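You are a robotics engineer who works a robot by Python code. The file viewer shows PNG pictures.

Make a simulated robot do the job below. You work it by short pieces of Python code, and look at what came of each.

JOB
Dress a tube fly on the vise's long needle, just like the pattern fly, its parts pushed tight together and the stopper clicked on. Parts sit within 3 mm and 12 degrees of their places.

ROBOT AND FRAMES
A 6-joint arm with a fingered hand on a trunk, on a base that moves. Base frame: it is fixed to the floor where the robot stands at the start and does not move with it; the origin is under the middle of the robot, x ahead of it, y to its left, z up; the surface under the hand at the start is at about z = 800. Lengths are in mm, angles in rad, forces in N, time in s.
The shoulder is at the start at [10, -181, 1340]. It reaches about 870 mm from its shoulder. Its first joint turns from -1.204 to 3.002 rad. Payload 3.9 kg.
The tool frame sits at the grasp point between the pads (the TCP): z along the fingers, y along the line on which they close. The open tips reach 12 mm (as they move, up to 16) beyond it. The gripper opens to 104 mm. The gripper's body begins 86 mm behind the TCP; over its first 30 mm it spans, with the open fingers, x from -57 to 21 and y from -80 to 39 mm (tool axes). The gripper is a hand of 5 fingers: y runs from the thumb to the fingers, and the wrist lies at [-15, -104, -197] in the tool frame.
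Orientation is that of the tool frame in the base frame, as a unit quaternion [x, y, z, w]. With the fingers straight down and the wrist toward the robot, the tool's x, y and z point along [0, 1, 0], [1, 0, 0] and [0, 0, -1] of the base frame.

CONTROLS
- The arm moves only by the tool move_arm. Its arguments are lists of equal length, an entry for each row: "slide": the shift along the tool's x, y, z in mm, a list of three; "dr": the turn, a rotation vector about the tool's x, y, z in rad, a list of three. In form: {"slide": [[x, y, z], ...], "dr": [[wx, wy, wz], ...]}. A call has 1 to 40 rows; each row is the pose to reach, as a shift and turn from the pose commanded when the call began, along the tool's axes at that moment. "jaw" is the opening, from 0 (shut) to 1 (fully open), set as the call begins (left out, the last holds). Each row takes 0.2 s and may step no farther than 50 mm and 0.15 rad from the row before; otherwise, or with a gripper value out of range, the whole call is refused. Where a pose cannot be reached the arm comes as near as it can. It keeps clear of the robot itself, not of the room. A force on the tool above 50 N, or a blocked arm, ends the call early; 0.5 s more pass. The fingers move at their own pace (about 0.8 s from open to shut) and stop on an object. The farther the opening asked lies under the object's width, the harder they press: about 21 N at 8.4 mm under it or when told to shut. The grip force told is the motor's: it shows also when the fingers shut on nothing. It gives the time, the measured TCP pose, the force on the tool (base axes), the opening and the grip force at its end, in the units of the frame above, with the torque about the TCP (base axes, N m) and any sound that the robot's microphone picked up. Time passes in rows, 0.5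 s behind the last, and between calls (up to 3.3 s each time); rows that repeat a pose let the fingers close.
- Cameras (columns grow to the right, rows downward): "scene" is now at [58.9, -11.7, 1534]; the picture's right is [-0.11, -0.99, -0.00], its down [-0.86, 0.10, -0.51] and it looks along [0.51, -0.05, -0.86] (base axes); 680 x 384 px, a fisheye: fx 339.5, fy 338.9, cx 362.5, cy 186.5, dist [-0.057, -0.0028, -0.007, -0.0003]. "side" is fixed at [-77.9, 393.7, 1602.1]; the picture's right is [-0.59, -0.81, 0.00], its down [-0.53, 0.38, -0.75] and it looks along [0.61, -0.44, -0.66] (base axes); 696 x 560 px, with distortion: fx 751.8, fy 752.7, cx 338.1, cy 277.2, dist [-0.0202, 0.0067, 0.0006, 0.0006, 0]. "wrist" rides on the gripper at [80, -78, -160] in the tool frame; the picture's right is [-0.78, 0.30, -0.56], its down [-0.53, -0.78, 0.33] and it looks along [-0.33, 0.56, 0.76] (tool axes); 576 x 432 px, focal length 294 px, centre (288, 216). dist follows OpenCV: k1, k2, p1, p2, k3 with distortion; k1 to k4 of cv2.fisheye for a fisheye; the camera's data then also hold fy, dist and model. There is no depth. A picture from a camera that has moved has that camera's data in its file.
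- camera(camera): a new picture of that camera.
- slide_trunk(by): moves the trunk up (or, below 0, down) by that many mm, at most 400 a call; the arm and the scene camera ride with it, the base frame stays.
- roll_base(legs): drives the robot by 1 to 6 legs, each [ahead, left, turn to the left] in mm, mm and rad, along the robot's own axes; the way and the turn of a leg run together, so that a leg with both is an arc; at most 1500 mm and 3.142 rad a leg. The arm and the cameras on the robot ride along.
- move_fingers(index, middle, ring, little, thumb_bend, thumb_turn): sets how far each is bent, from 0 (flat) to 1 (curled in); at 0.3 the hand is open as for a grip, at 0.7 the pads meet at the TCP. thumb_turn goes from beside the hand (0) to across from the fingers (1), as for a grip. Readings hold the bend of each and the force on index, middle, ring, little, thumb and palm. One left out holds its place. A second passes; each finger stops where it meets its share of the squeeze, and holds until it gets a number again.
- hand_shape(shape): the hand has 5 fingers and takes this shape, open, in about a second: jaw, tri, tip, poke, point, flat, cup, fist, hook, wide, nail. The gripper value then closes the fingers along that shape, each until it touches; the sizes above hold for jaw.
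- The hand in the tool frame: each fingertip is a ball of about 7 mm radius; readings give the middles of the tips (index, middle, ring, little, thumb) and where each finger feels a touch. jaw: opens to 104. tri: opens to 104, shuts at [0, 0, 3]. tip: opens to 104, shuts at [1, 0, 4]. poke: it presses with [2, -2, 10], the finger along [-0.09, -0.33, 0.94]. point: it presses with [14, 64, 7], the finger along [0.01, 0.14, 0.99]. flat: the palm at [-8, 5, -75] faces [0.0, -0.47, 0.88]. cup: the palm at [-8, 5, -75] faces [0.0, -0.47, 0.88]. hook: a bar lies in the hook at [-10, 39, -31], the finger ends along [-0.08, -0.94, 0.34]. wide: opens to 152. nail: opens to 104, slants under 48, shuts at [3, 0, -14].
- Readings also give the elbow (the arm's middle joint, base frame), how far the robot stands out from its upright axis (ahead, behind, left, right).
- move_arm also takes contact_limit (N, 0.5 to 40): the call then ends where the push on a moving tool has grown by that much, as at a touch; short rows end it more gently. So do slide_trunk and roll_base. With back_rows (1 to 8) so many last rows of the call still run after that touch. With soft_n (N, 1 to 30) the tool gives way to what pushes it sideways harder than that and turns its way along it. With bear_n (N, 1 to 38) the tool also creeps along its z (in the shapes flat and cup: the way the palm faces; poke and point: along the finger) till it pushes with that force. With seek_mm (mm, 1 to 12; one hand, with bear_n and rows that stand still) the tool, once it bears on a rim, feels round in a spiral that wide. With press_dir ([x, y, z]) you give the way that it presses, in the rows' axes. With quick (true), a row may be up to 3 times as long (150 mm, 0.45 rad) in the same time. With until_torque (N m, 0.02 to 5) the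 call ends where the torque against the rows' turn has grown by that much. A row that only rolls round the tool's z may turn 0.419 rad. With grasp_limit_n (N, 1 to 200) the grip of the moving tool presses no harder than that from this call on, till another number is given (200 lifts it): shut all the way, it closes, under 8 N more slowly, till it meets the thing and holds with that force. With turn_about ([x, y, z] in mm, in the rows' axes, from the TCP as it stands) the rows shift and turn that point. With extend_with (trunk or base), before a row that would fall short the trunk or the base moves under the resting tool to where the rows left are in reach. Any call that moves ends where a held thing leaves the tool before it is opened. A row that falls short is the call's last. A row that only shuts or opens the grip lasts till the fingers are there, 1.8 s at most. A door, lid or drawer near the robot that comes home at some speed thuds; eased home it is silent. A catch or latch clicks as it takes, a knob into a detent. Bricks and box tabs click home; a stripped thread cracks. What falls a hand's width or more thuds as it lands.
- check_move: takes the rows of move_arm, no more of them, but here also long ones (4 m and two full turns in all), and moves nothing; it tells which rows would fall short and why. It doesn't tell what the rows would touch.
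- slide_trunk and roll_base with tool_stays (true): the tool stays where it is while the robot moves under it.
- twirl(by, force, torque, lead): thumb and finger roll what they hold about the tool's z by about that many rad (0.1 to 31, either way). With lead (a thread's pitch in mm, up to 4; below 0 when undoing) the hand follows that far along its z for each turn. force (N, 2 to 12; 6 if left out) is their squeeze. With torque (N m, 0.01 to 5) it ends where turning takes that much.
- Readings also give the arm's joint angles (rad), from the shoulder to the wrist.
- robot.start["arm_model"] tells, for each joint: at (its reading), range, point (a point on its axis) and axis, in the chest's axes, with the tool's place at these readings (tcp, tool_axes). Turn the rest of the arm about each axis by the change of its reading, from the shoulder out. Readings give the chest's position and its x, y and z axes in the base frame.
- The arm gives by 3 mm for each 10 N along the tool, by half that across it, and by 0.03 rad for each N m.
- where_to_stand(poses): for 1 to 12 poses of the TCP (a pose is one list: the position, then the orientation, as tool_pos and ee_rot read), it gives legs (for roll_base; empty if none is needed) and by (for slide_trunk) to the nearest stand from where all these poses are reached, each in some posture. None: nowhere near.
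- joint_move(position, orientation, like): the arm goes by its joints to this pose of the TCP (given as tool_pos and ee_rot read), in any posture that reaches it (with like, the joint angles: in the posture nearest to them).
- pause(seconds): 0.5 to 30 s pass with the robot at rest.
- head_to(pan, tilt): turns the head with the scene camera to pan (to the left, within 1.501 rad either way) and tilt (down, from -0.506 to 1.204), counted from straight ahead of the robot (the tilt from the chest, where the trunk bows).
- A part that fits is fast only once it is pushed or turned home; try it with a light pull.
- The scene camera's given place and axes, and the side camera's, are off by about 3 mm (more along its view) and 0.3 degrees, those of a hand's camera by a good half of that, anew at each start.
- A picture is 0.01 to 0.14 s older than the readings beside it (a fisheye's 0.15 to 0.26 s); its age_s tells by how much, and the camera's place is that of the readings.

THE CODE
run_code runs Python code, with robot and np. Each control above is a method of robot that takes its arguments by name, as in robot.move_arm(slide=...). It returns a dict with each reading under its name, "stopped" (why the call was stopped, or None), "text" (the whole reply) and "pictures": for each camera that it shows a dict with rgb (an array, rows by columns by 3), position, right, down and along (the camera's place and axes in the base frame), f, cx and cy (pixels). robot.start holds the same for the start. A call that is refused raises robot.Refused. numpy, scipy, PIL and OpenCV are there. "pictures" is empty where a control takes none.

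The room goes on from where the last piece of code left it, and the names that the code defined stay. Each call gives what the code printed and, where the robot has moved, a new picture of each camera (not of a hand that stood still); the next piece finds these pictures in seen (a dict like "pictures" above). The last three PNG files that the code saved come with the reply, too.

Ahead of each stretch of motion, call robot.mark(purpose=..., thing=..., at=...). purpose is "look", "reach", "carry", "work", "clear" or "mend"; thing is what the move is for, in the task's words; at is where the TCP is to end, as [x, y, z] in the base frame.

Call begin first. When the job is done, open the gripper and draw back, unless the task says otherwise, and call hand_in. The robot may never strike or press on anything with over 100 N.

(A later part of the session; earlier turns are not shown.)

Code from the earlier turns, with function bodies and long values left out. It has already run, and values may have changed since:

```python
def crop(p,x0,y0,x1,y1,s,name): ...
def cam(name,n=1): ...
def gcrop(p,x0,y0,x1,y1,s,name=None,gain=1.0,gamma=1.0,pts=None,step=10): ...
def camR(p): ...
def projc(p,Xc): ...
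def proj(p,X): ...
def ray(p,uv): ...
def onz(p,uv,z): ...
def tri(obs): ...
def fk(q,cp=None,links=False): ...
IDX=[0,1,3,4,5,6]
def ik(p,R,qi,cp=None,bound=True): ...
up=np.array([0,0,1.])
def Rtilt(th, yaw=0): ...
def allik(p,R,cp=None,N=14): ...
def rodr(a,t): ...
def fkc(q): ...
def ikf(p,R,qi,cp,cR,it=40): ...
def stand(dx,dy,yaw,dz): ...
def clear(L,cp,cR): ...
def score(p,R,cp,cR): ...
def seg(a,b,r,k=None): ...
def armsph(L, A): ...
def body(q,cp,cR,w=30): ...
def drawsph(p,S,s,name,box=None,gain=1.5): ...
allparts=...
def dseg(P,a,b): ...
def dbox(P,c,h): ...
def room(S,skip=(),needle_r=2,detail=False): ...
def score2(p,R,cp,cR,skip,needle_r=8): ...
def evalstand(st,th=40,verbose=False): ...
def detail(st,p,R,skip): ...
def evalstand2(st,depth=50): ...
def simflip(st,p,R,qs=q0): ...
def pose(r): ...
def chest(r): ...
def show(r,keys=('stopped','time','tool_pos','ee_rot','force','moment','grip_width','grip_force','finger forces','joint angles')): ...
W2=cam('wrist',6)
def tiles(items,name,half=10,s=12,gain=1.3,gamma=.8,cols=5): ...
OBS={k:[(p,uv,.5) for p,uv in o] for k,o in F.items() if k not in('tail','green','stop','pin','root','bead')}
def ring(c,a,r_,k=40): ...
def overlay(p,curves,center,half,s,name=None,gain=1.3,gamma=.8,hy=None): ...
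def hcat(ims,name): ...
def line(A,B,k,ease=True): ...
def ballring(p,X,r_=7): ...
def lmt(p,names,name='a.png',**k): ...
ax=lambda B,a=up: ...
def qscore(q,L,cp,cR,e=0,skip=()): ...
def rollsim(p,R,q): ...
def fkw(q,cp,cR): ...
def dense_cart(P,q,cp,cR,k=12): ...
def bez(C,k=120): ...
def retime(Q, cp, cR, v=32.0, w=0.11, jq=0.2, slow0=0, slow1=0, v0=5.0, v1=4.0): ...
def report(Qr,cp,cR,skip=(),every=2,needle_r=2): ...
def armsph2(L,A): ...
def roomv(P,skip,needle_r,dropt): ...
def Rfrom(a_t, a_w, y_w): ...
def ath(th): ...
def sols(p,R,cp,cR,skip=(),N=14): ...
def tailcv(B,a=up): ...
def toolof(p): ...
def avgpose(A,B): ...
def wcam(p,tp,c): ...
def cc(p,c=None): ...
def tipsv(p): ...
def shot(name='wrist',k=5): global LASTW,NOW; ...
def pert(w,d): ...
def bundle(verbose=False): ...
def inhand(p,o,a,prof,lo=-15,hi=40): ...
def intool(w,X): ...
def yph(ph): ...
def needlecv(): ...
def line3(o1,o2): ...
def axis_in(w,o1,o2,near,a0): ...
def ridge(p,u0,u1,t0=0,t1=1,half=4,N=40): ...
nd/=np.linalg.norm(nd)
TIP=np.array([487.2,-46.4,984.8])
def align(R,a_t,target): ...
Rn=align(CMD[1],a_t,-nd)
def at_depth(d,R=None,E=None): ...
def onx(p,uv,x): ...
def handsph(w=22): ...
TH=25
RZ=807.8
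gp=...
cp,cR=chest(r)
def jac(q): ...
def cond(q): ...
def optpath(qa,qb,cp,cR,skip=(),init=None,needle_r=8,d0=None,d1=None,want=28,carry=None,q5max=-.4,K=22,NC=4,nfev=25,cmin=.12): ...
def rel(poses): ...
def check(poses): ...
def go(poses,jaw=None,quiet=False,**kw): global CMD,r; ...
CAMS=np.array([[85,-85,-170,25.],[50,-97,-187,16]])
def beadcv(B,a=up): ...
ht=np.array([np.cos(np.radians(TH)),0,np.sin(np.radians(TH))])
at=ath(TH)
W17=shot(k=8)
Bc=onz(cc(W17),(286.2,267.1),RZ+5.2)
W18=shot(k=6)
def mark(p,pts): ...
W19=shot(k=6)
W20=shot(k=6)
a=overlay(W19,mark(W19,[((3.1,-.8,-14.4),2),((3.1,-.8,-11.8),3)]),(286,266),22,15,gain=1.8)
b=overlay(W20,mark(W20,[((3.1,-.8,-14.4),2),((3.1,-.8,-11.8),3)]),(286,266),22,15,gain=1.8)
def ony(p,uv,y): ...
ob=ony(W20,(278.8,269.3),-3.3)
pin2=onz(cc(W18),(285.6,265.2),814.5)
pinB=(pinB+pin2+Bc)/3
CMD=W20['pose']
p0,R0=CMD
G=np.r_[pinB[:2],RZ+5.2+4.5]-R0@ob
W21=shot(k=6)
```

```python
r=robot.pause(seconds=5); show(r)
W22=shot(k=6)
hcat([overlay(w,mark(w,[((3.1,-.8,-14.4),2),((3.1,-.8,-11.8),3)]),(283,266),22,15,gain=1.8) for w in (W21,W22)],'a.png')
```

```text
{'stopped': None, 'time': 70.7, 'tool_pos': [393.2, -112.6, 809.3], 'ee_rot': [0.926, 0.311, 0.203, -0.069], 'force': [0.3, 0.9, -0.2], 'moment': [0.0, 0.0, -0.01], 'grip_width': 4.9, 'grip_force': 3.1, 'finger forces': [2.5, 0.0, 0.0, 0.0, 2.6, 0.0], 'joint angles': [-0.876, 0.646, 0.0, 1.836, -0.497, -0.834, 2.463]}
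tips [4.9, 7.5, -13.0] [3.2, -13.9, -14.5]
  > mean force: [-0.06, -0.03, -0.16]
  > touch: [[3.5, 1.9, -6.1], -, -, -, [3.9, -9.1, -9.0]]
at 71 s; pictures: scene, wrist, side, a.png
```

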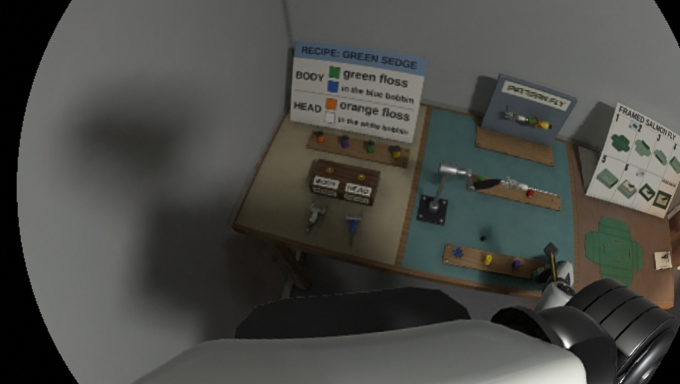

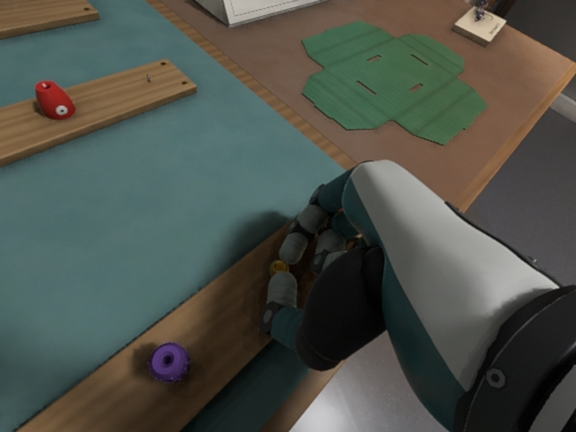

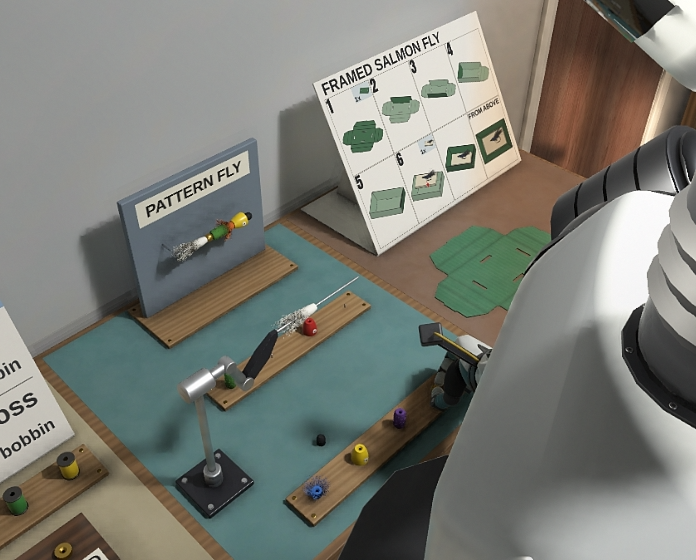

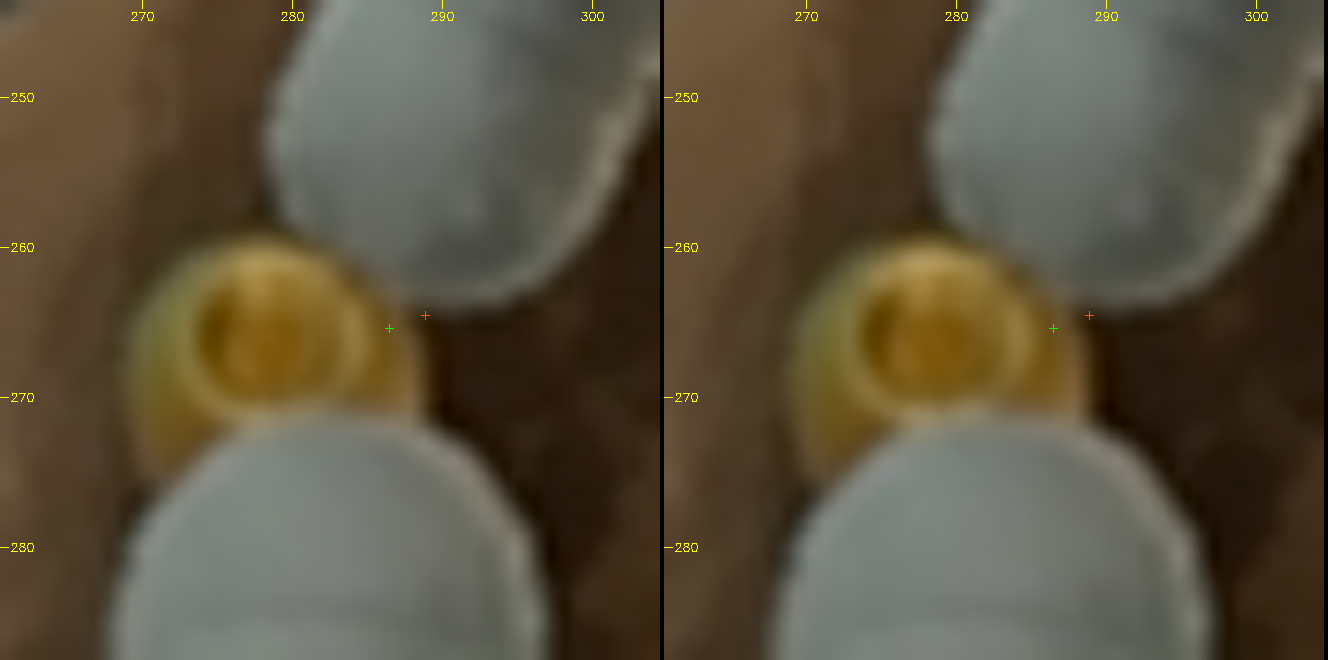

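```python
TIP=np.array([487.0,-46.3,984.9]); COL=TIP-nd*105.3
E_t=ony(W22,(278.9,265.8),-3.2); a_t=ath(TH+2); O_t=E_t-a_t*5; print(E_t)
if 'bead' in allparts: del allparts['bead']
def plan_carry(ph,qseed,gap=12,lift=20,carry=None,want=30,skip=(),init=None):
    global Rn,cp,cR
    cp,cR=chest(r); qa=ikf(*CMD,np.array(r['joint angles']),cp,cR)[0]
    Ql=dense_cart([CMD,(CMD[0]+up*lift,CMD[1])],qa,cp,cR) if lift else [qa]
    Rn=Rfrom(ath(TH),-nd,yph(ph)); Rn=align(Rn,a_t,-nd)
    qb=ikf(*at_depth(-gap-22),qseed,cp,cR)[0]
    Qe=dense_cart([at_depth(-gap-22),at_depth(-gap)],qb,cp,cR)
    C=CAMS if carry is None else np.vstack([CAMS,carry])
    Q=[qa]+Ql+optpath(Ql[-1],qb,cp,cR,skip=skip,want=want,d0=up,d1=-nd,carry=C,nfev=30,init=init)[1:]+Qe
    rows,Qr=retime(Q,cp,cR,slow0=6,v0=4,slow1=6); report(Qr,cp,cR,skip,every=3); print(len(rows)); check(rows[:40])
    return rows,Qr
CMD=W22['pose']
rows,Qr=plan_carry(52,np.array([-.35,.4,0,1.55,-1.55,-1.35,1.4]))
for d in (0,25,50):
    q,e,mg,L=ikf(*at_depth(d),Qr[-1],cp,cR); H,Ar=body(q,cp,cR,6); print(d,q[IDX],round(clear(L,cp,cR)),room(H[12:],detail=True),room(Ar),cond(q))
```

```text
[  7.42  -3.2  -10.82]
len 200 straight 190 clear [27 31 35 40 45 49 53 59 65 64 57 50 44 39 35 32 31 32 32 29 24 17] torso 303 cond 0.26
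0 [ 393. -113.  813.] [-0.88  0.66  1.84 -0.48 -0.84  2.47] torso 379 arm table 111.0 hand table 17.1
3 [ 393. -113.  834.] [-0.91  0.7   1.91 -0.49 -0.93  2.45] torso 376 arm parts 128.4 hand parts 33.2
6 [ 411. -113.  865.] [-0.81  0.59  1.93 -0.69 -1.11  2.19] torso 349 arm parts 129.3 hand parts 47.3
9 [ 435. -115.  904.] [-0.7   0.51  1.9  -0.91 -1.23  1.93] torso 329 arm needle 129.9 hand needle 67.2
12 [ 461. -114.  945.] [-0.59  0.48  1.84 -1.12 -1.29  1.7 ] torso 321 arm needle 107.0 hand needle 41.0
15 [ 489. -106.  981.] [-0.48  0.46  1.73 -1.36 -1.3   1.53] torso 320 arm needle 81.3 hand needle 37.3
18 [495. -90. 988.] [-0.38  0.39  1.61 -1.56 -1.32  1.41] torso 301 arm parts 58.8 hand needle 21.9
21 [492. -71. 988.] [-0.36  0.34  1.61 -1.61 -1.31  1.38] torso 284 arm parts 57.9 hand needle 8.5
22
max steps 16.6 0.109
every row is in reach
0 [-0.34  0.3   1.61 -1.64 -1.3   1.37] 273 {'vise': 24.5, 'needle': -0.7, 'board': 234.4, 'instr': 306.5, 'table': 98.3, 'parts': 79.7} 59.3 -0.4213207782141473
25 [-0.31  0.23  1.61 -1.7  -1.29  1.34] 251 {'vise': 24.1, 'needle': -0.3, 'board': 234.5, 'instr': 324.0, 'table': 98.4, 'parts': 81.9} 56.6 -0.4237235831756796
50 [-0.29  0.16  1.61 -1.77 -1.27  1.32] 230 {'vise': 19.8, 'needle': -0.0, 'board': 234.6, 'instr': 342.3, 'table': 98.5, 'parts': 89.0} 53.1 -0.42541190511620613
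at 71 s; pictures: scene, wrist, side
```

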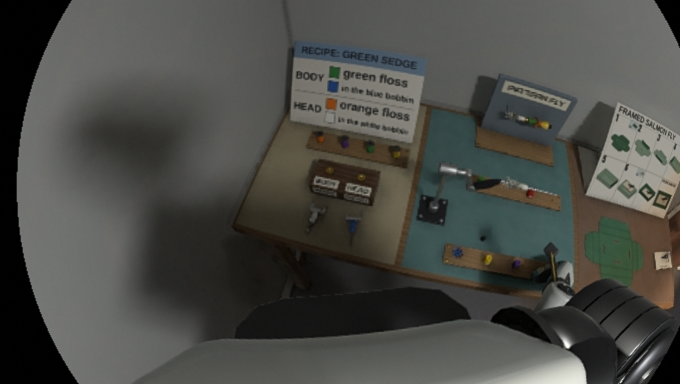

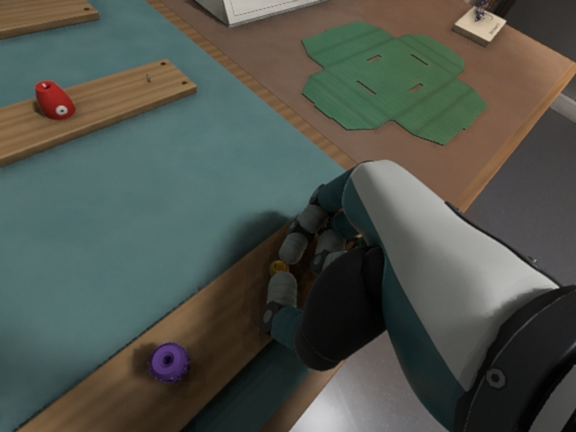

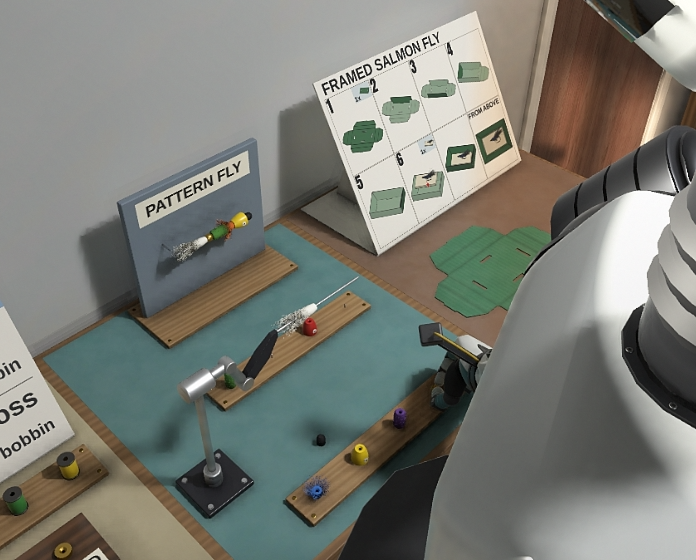

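```python
robot.mark(purpose="carry",thing="gold bead",at=at_depth(45)[0].tolist())
go(rows)
W23=shot(k=6); S23=shot('side',3)
def pre(w,s=None,prof=None,half=40):
    cv,c_=inhand(w,E_t,a_t,prof or [(0,3.5)],lo=0,hi=60)
    ims=[overlay(w,cv+needlecv(),c_,half,10,gain=1.3)]
    if s is not None: ims.append(overlay(s,cv+needlecv(),c_,34,11,gain=1.3))
    hcat(ims,'a.png'); d=intool(w,TIP)-E_t; print('tip from entry',d,'along',d@a_t,'lateral',d-a_t*(d@a_t))
pre(W23,S23)
```

```text
{'stopped': None, 'time': 75.4, 'tool_pos': [490.3, -70.0, 988.7], 'ee_rot': [0.672, 0.438, -0.013, 0.597], 'force': [-0.2, -0.3, -0.1], 'moment': [0.0, -0.01, -0.03], 'grip_width': 4.9, 'grip_force': 3.1, 'finger forces': [2.4, 0.0, 0.1, 0.0, 2.4, 0.0], 'joint angles': [-0.367, 0.335, 0.0, 1.628, -1.611, -1.307, 1.388]}
tips [4.9, 7.5, -13.0] [3.2, -13.9, -14.5]
  > touch: [[3.7, 1.7, -6.7], -, -, -, [3.7, -9.1, -7.8]]
  > joints allow a turn about the tool's z of: [1.571, -2.618]
err [-1.48  0.87  0.35] [ 5.98 -3.94  4.77]
tip from entry [ 5.67  0.69 -8.48] along 10.133047809129657 lateral [1.07 0.69 0.55]
at 75 s; pictures: scene, wrist, side, a.png
```

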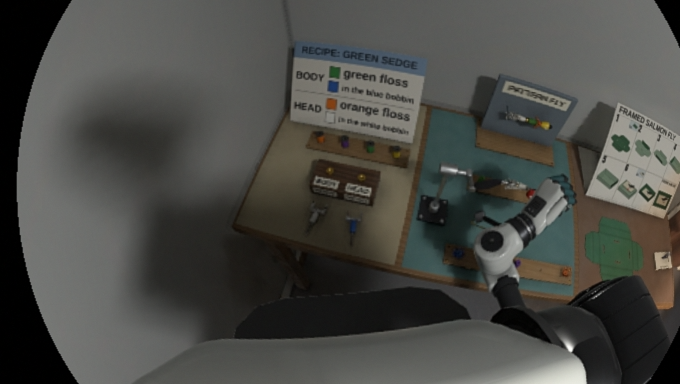

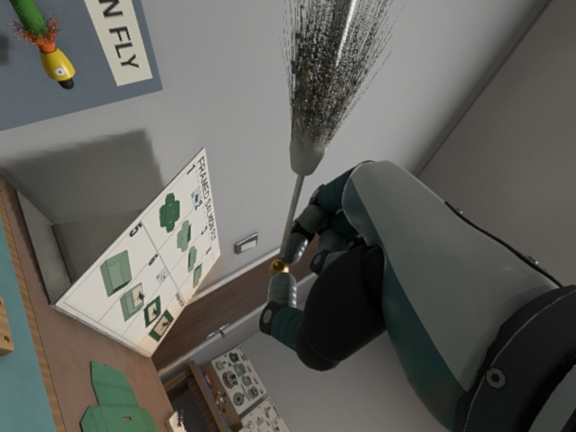

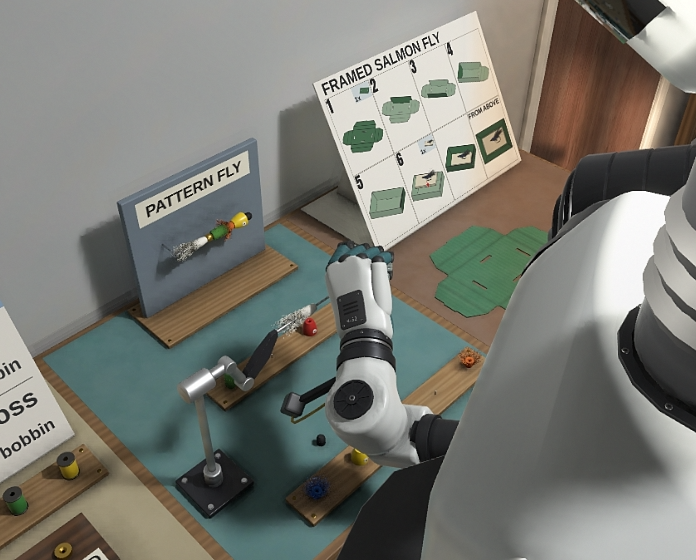

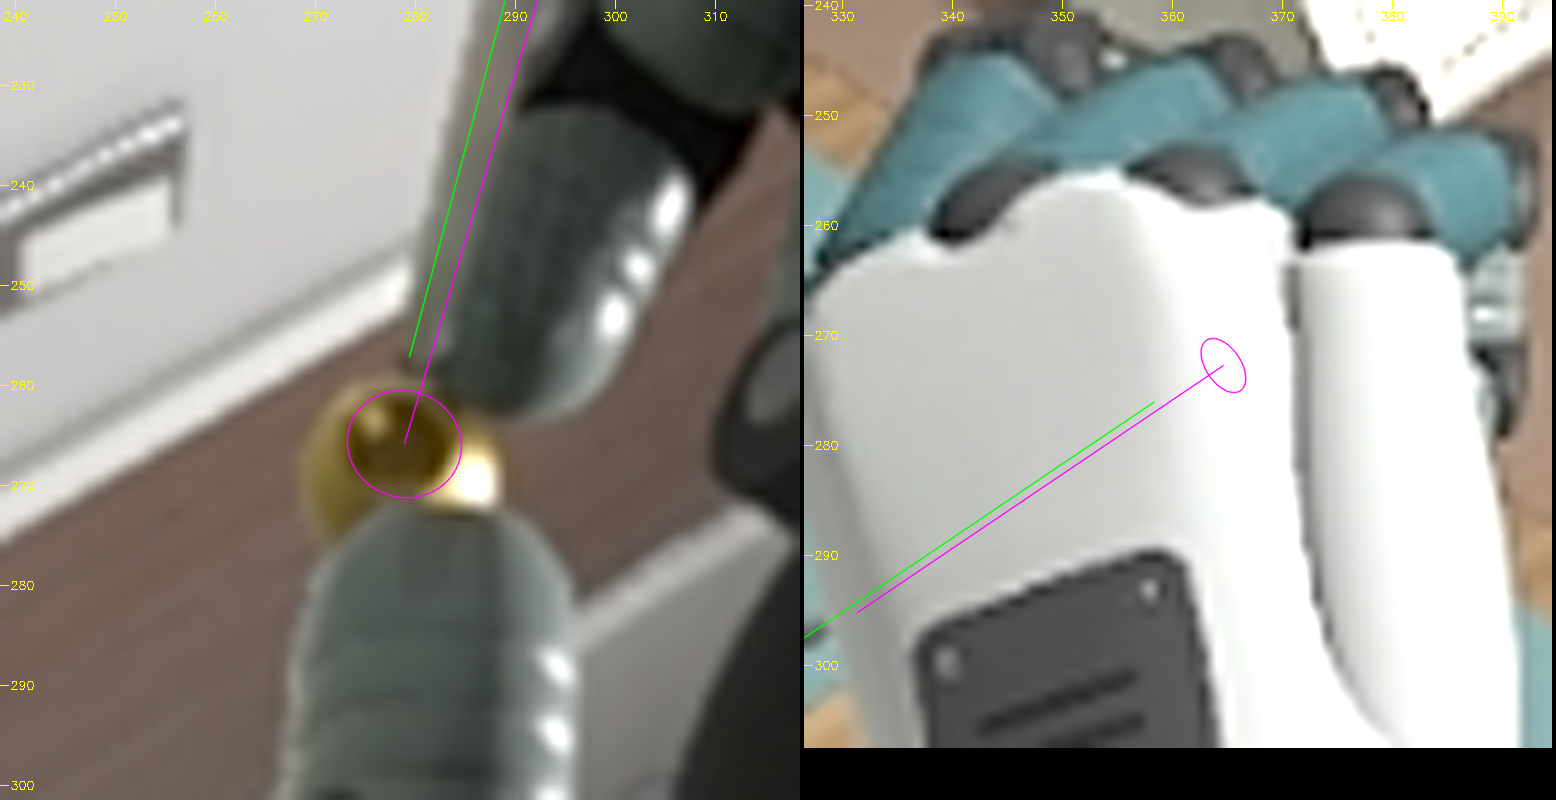

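```python
robot.mark(purpose="work",thing="gold bead onto the needle",at=at_depth(45)[0].tolist())
CMD=W23['pose']; p0,R0=CMD; dz=R0@(ht*.6+np.array([0,.5,0]))
go([(p0-nd*d+dz,R0) for d in (3,6,8.5,11,13.5,16,19,22,26,30)],contact_limit=2)
W24=shot(k=6); pre(W24)
```

```text
{'stopped': None, 'time': 78.1, 'tool_pos': [485.4, -39.8, 989.9], 'ee_rot': [0.671, 0.438, -0.013, 0.597], 'force': [0.3, -0.2, -0.4], 'moment': [0.01, 0.01, 0.03], 'grip_width': 5.0, 'grip_force': 2.8, 'finger forces': [2.4, 0.0, 0.0, 0.1, 2.5, 0.0], 'joint angles': [-0.33, 0.248, 0.0, 1.628, -1.688, -1.288, 1.353]}
tips [4.9, 7.5, -13.0] [3.2, -13.9, -14.5]
  > touch: [[4.4, 1.9, -6.6], -, -, -, [4.8, -8.5, -8.7]]
  > joints allow a turn about the tool's z of: [1.396, -2.618]
err [-0.59 -0.27  1.3 ] [-1.41  0.41  1.14]
tip from entry [-8.22 -0.45 18.02] along -19.78730962202307 lateral [ 0.77 -0.45  0.39]
at 78 s; pictures: scene, wrist, side, a.png
```

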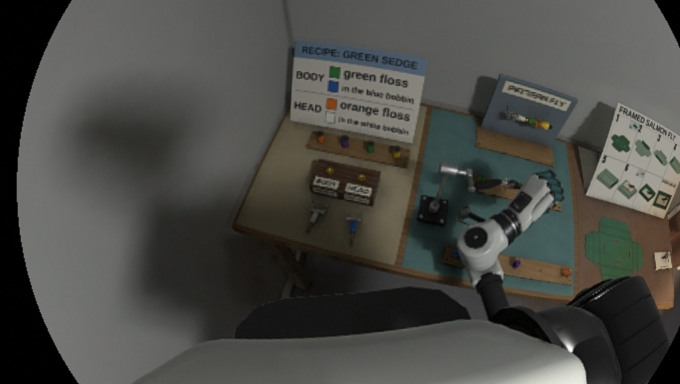

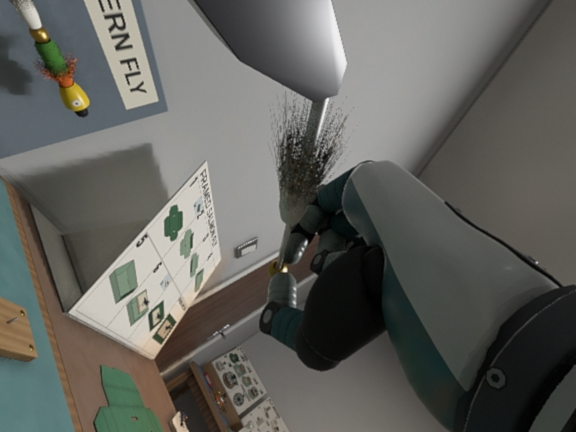

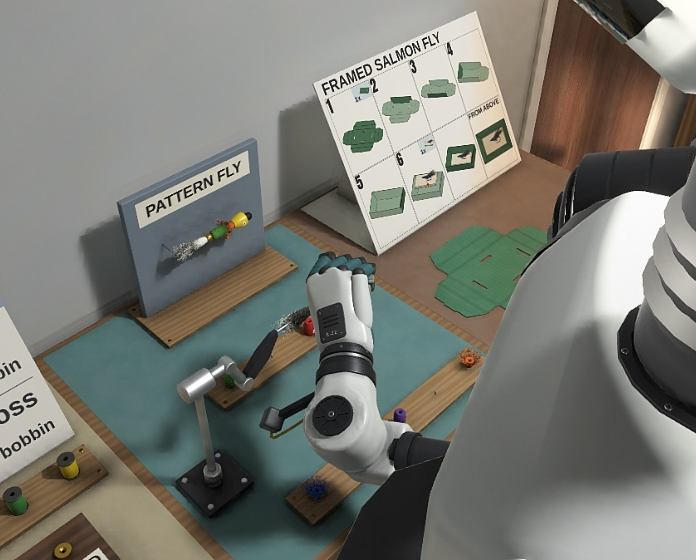

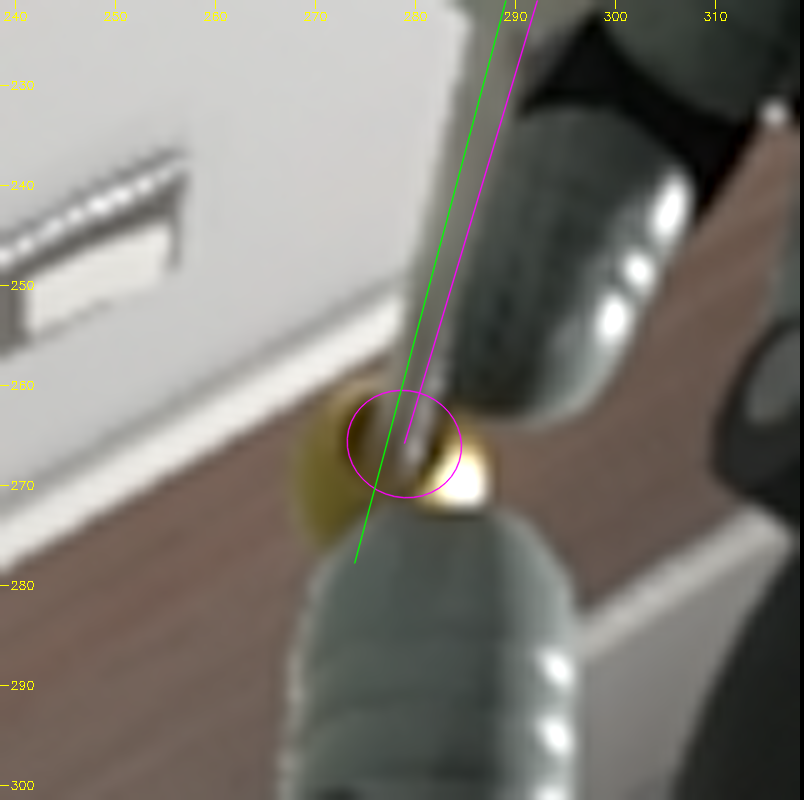

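```python
CMD=W24['pose']; p0,R0=CMD; dz=R0@(ht*.5+np.array([0,-.3,0]))
go([(p0-nd*d+dz,R0) for d in (4,9,14,19,23,25)],contact_limit=2.5)
W25=shot(k=5); pre(W25)
cp,cR=chest(r)
for th in (25,):
  for psi in (45,50,55,60,65,70):
    R=Rtilt(th,psi); p=gp['green']-R@np.array([4,-2.5,-8]); o=sols(p,R,cp,cR,('green',),6)
    if not o: print(psi,'none'); continue
    for dz_ in (0,25):
        q=ikf(p+up*dz_,R,o[0][1],cp,cR)[0]; H,Ar=body(q,cp,cR,24); a=room(Ar,('green',),7,True); h=room(H,('green','table'),7,True)
        print(th,psi,dz_,q[IDX],round(cond(q),2),{k:v for k,v in a.items() if v<60},{k:v for k,v in h.items() if v<60})
```

```text
{'stopped': None, 'time': 79.6, 'tool_pos': [482.7, -15.9, 988.5], 'ee_rot': [0.671, 0.438, -0.013, 0.597], 'force': [-0.7, 0.6, 0.8], 'moment': [0.01, 0.01, 0.01], 'grip_width': 3.9, 'grip_force': 3.3, 'finger forces': [3.5, 0.1, 0.0, 0.0, 3.6, 0.0], 'joint angles': [-0.3, 0.176, 0.0, 1.62, -1.752, -1.276, 1.333]}
tips [4.9, 7.5, -13.0] [3.3, -14.1, -14.1]
  > touch: [[5.0, 1.5, -6.8], -, -, -, [4.5, -8.8, -7.4]]
  > joints allow a turn about the tool's z of: [1.396, -2.793]
err [ 0.6  -0.99 -0.49] [-0.37  1.27 -0.14]
tip from entry [-20.82  -0.05  39.71] along -44.83315886518259 lateral [-0.47 -0.05 -0.24]
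25 45 0 [ 0.37  0.55  1.01  1.27 -1.25 -0.74] -0.21 {'needle': 10.7} {'vise': 38.6, 'needle': 14.0, 'board': 56.9}
25 45 25 [ 0.33  0.59  1.14  1.28 -1.27 -0.64] -0.24 {'needle': 26.7} {'vise': 48.3, 'needle': 28.6, 'board': 56.9}
25 50 0 [ 0.45  0.54  0.9   1.25 -1.32 -0.85] -0.18 {'needle': 15.5} {'vise': 45.6, 'needle': 18.7, 'board': 53.8}
25 50 25 [ 0.4   0.57  1.05  1.27 -1.35 -0.75] -0.22 {'needle': 30.1} {'vise': 54.5, 'needle': 32.3, 'board': 53.8}
25 55 0 [ 0.54  0.52  0.77  1.22 -1.38 -0.97] -0.13 {'needle': 22.1} {'vise': 52.5, 'needle': 23.9, 'board': 51.3}
25 55 25 [ 0.47  0.55  0.95  1.25 -1.42 -0.86] -0.19 {'needle': 33.4} {'needle': 36.4, 'board': 51.3}
25 60 0 [ 0.66  0.5   0.59  1.17 -1.43 -1.12] -0.07 {'needle': 34.2, 'board': 54.1} {'vise': 59.3, 'needle': 29.4, 'board': 49.3}
25 60 25 [ 0.55  0.53  0.84  1.22 -1.48 -0.97] -0.15 {'needle': 39.8} {'needle': 41.1, 'board': 49.3}
65 none
70 none
at 80 s; pictures: scene, wrist, side, a.png
```

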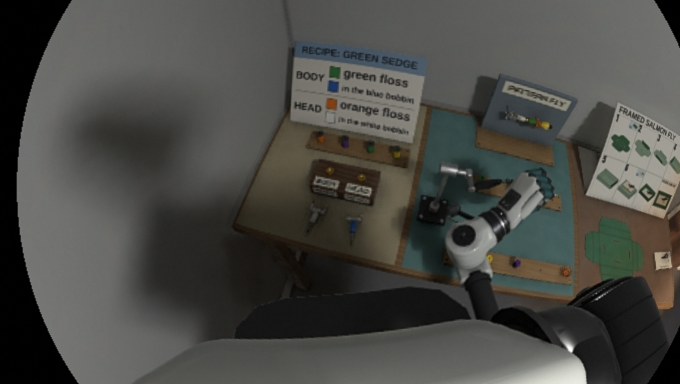

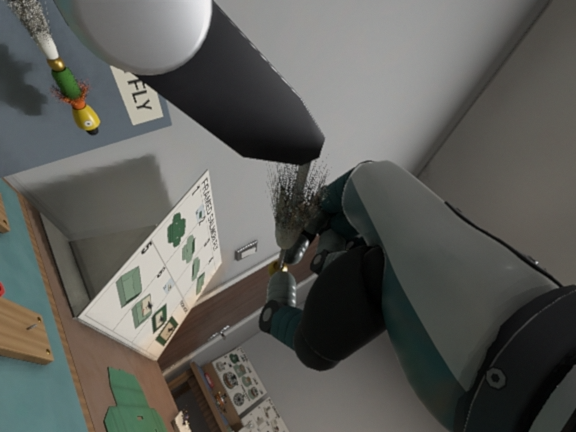

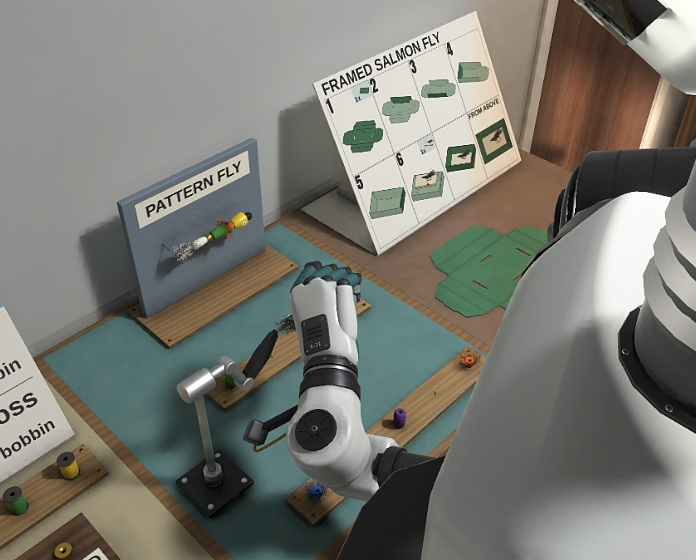

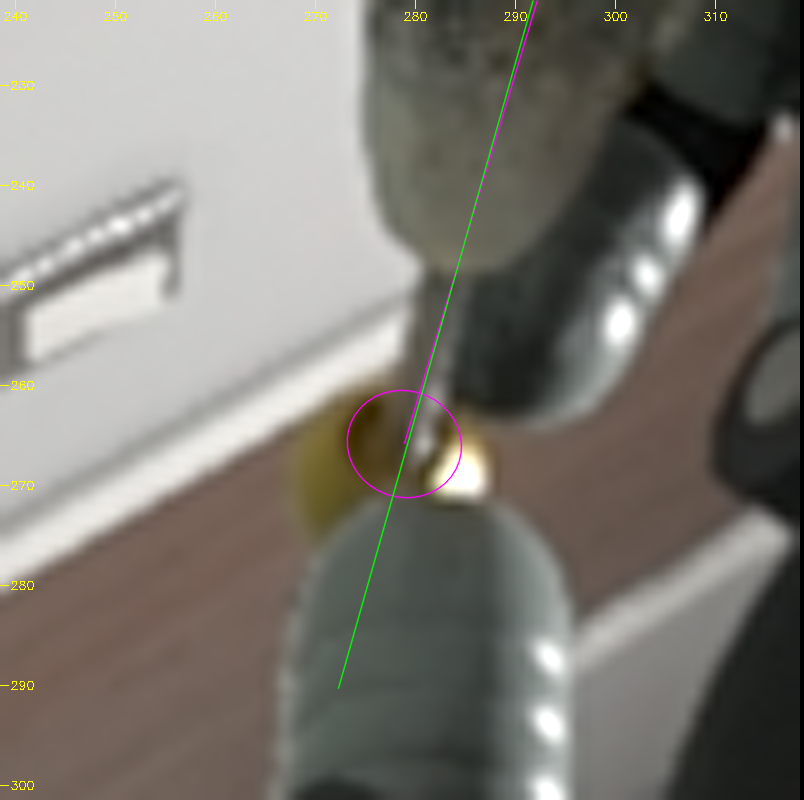

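```python
BALL=np.array([3.5,-2.3,-14.])
GB=onz(cc(W2),(30.5,303.5),RZ+26); print(GB,gp['green']); G0=np.r_[(GB[:2]+gp['green'][:2])/2,RZ]
Rgr=Rtilt(TH,53); Gg=G0+up*19-Rgr@BALL; PG=(Gg+up*26,Rgr)
CMD=W25['pose']; qa=ikf(*CMD,np.array(r['joint angles']),cp,cR)[0]
back=-CMD[1]@ht*.9+nd*.35; back/=np.linalg.norm(back)
Ql=dense_cart([CMD,(CMD[0]+back*28,CMD[1])],qa,cp,cR)
qb=ikf(*PG,np.array([.45,.55,0,1.,1.25,-1.4,-.8]),cp,cR)[0]; print(qb)
def viainit(qa,qb,vias,NC=4):
    Ra=fkw(qa,cp,cR)[1];Rb=fkw(qb,cp,cR)[1]; out=[]
    for i,v in enumerate(vias):
        s=(i+1)/(NC+1); q=qa+(qb-qa)*s; out.append(ikf(np.array(v,float),fkw(q,cp,cR)[1],q,cp,cR)[0])
    return out
cands=[]
for vias in ([(440,-60,1030),(460,-80,1090),(580,-20,1060),(585,100,940)],[(450,-90,980),(520,-160,960),(600,-60,920),(575,90,890)]):
    Qm=optpath(Ql[-1],qb,cp,cR,skip=('green',),want=32,d0=back,d1=-up,nfev=40,carry=CAMS,init=viainit(Ql[-1],qb,vias),K=30); cands.append(Qm)
```

```text
[568.  113.1 833.8] [567.29 110.5  823.8 ]
[ 0.43  0.56  0.    1.01  1.26 -1.38 -0.8 ]
len 322 straight 242 clear [21 26 31 36 39 41 41 39 37 35 33 32 32 32 32 32 32 32 32 33 36 40 45 50 56 66 61 50 40 31] torso 235 cond 0.21
len 341 straight 242 clear [21 26 31 32 33 34 34 34 34 33 32 32 32 32 32 34 36 38 42 44 46 50 55 61 68 64 56 47 39 31] torso 241 cond 0.21
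at 80 s; pictures: none, as the robot has not moved
```

```python
Q=[qa]+Ql+cands[0][1:]
rows,Qr=retime(Q,cp,cR,slow0=10,v0=3,w=.115); report(Qr,cp,cR,('green',),every=2,needle_r=8); print(len(rows)); check(rows[:40])
```

```text
0 [481. -16. 990.] [-0.31  0.18  1.62 -1.75 -1.28  1.34] torso 236 arm parts 56.1 hand needle 1.1
2 [477. -19. 993.] [-0.32  0.19  1.64 -1.74 -1.28  1.33] torso 237 arm parts 60.9 hand needle 4.4
4 [ 467.  -27. 1002.] [-0.37  0.2   1.7  -1.72 -1.29  1.31] torso 240 arm parts 73.8 hand needle 15.9
6 [ 462.  -31. 1008.] [-0.39  0.19  1.83 -1.55 -1.26  1.15] torso 237 arm vise 86.1 hand needle 24.3
8 [ 462.  -29. 1022.] [-0.35  0.18  2.02 -1.26 -1.28  0.82] torso 235 arm vise 102.0 hand needle 34.4
10 [ 470.  -20. 1030.] [-0.24  0.19  2.13 -0.97 -1.41  0.5 ] torso 240 arm vise 109.2 hand needle 38.4
12 [ 486.   -2. 1029.] [-0.1   0.23  2.16 -0.71 -1.58  0.28] torso 254 arm vise 119.2 hand needle 34.3
14 [ 505.   19. 1023.] [ 0.02  0.29  2.13 -0.44 -1.72  0.16] torso 281 arm vise 126.2 hand needle 31.6
16 [ 523.   40. 1014.] [ 0.13  0.36  2.06 -0.16 -1.81  0.11] torso 312 arm vise 129.5 hand needle 29.9
18 [538.  59. 998.] [ 0.21  0.44  1.97  0.14 -1.83  0.08] torso 340 arm vise 123.0 hand needle 30.4
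20 [548.  77. 973.] [ 0.25  0.5   1.85  0.42 -1.78  0.04] torso 361 arm needle 111.9 hand needle 32.4
22 [554.  94. 941.] [ 0.27  0.54  1.7   0.66 -1.67 -0.07] torso 373 arm needle 98.6 hand needle 44.8
24 [559. 108. 903.] [ 0.3   0.56  1.51  0.89 -1.53 -0.28] torso 380 arm needle 74.5 hand needle 61.4
26 [565. 114. 863.] [ 0.35  0.56  1.25  1.1  -1.42 -0.56] torso 386 arm needle 46.6 hand needle 55.1
28 [566. 115. 842.] [ 0.41  0.56  1.06  1.23 -1.39 -0.76] torso 391 arm needle 31.7 hand needle 35.1
29 [566. 115. 839.] [ 0.43  0.56  1.01  1.26 -1.38 -0.8 ] torso 393 arm needle 29.0 hand needle 31.4
30
max steps 22.1 0.126
every row is in reach
at 80 s; pictures: scene, wrist, side
```

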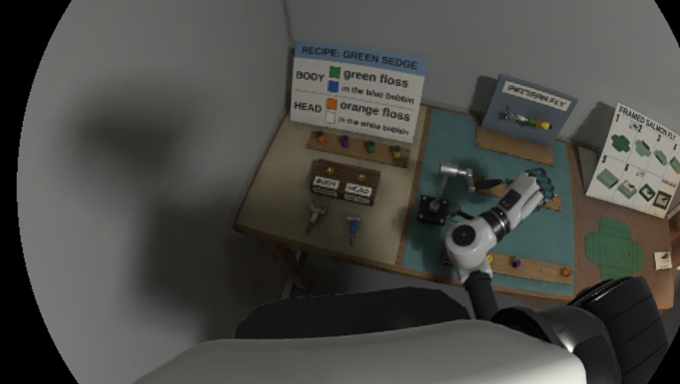

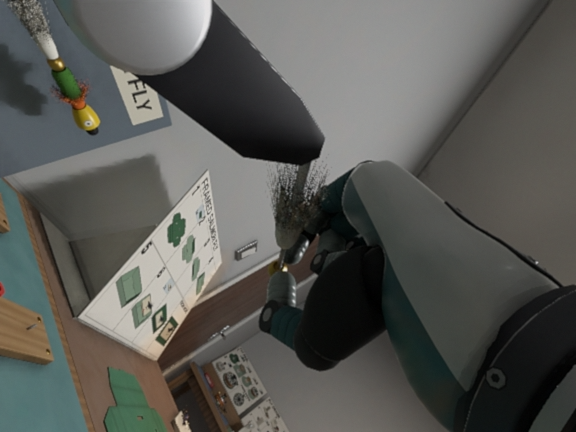

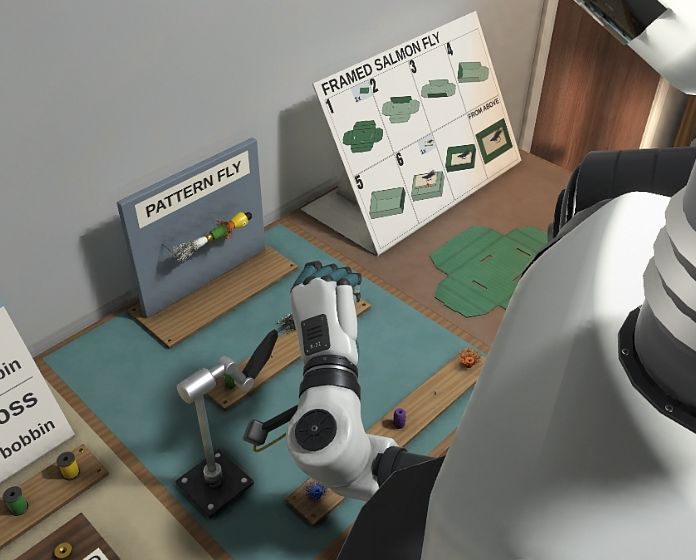

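```python
robot.mark(purpose="clear",thing="gold bead on the needle",at=(CMD[0]+back*28).tolist())
go([CMD],jaw=0.25,quiet=True); print(r['grip_width'],r['force'])
robot.mark(purpose="reach",thing="green body",at=Gg.tolist())
go(rows)
W26=shot(k=6); S26=shot('side',3)
def cyl(B,a,prof): return [ring(B+a*s_,a,r_) for s_,r_ in prof]
GPR=[(0,7),(24,7),(24,3.3)]
hcat([overlay(p,cyl(G0,up,GPR)+[(ballring(p,X),1) for X in tipsv(p)],G0+up*25,h,s_) for p,h,s_ in((W26,45,9),(S26,40,10))],'a.png'); lmt(W26,['red','pin','scr1','scr3','scr5','bL','bR','pbead'],'c.png',half=12,s=10)
```

```text
26.7 [-0.1, 0.6, 0.1]
{'stopped': None, 'time': 87.5, 'tool_pos': [567.5, 114.3, 836.1], 'ee_rot': [0.237, 0.947, 0.048, -0.211], 'force': [0.1, -0.6, -0.3], 'moment': [0.01, -0.01, -0.02], 'grip_width': 26.7, 'grip_force': 0.1, 'finger forces': [0.0, 0.0, 0.2, 0.0, 0.0, 0.0], 'joint angles': [0.407, 0.559, 0.0, 1.054, 1.25, -1.381, -0.77]}
tips [1.6, 19.6, -13.9] [1.8, -20.8, -15.0]
  > joints allow a turn about the tool's z of: [2.618, -0.175]
err [ 1.21 -0.82 -2.53] [-8.12  4.13 -4.33]
at 87 s; pictures: scene, wrist, side, a.png, c.png
```

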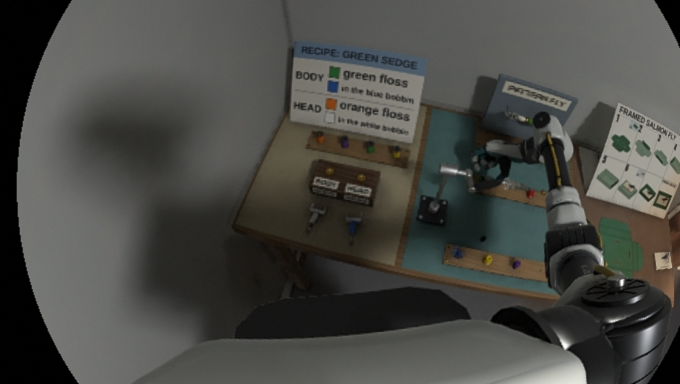

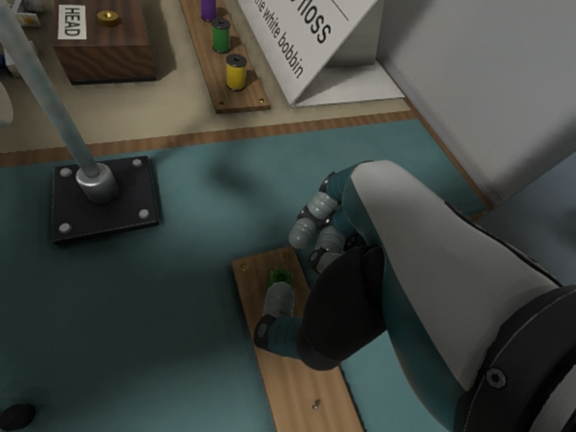

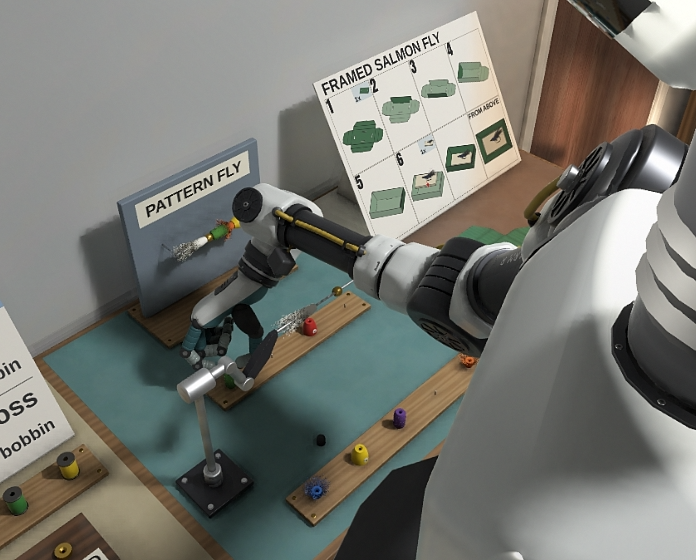

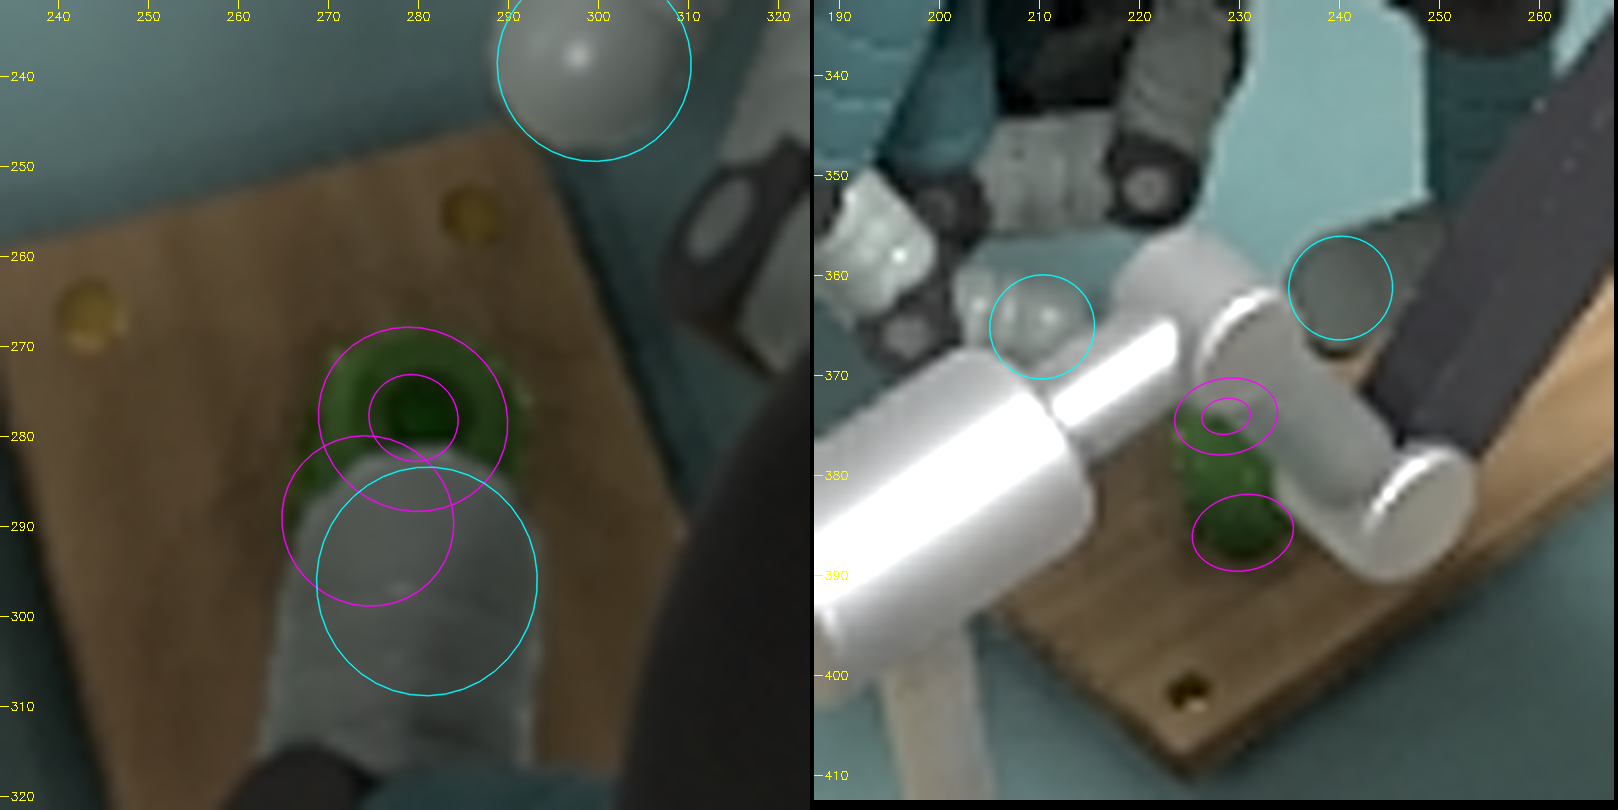

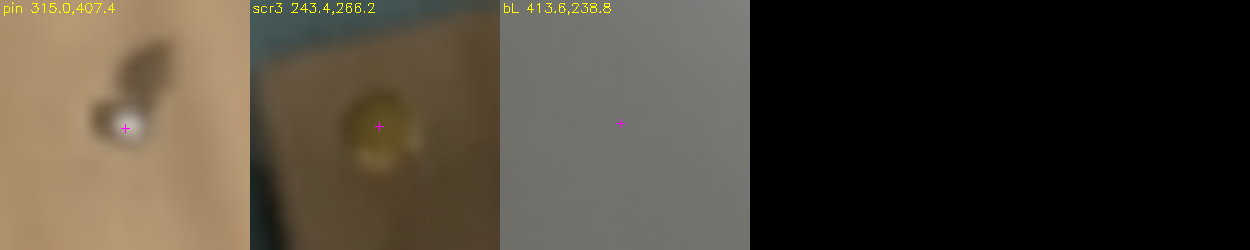

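```python
OBS['pin'].append((W26,(315.3,407.3),.6)); OBS['scr3'].append((W26,(243.6,266.7),.6))
Gt=onz(cc(W26),(280.0,278.3),RZ+24); print(Gt); G0=np.r_[Gt[:2],RZ]
CMD=W26['pose']; Gg=G0+up*18-Rgr@BALL
go(line(CMD,(Gg,Rgr),7),contact_limit=3)
W27=shot(k=6); print(intool(W27,G0+up*18))
overlay(W27,cyl(G0,up,GPR)+[(ballring(W27,X),1) for X in tipsv(W27)]+mark(W27,[(BALL+at*6,3)]),G0+up*20,35,12,'a.png',gain=1.8);
gcrop(W26,0,395,50,432,16,'b.png',gain=4,gamma=.8);
```

```text
[567.99 111.45 831.8 ]
{'stopped': None, 'time': 89.8, 'tool_pos': [565.6, 112.4, 813.4], 'ee_rot': [0.233, 0.948, 0.053, -0.21], 'force': [0.4, 0.2, -0.5], 'moment': [0.0, -0.01, 0.02], 'grip_width': 26.7, 'grip_force': 0.1, 'finger forces': [0.0, 0.0, 0.1, 0.0, 0.0, 0.1], 'joint angles': [0.445, 0.534, 0.0, 0.922, 1.25, -1.354, -0.876]}
tips [1.6, 19.6, -13.9] [1.8, -20.8, -15.0]
  > joints allow a turn about the tool's z of: [2.618, -0.175]
err [-1.03 -2.36  1.77] [ 2.47 -0.95  1.52]
[  2.76   0.17 -12.37]
at 90 s; pictures: scene, wrist, side, a.png, b.png
```

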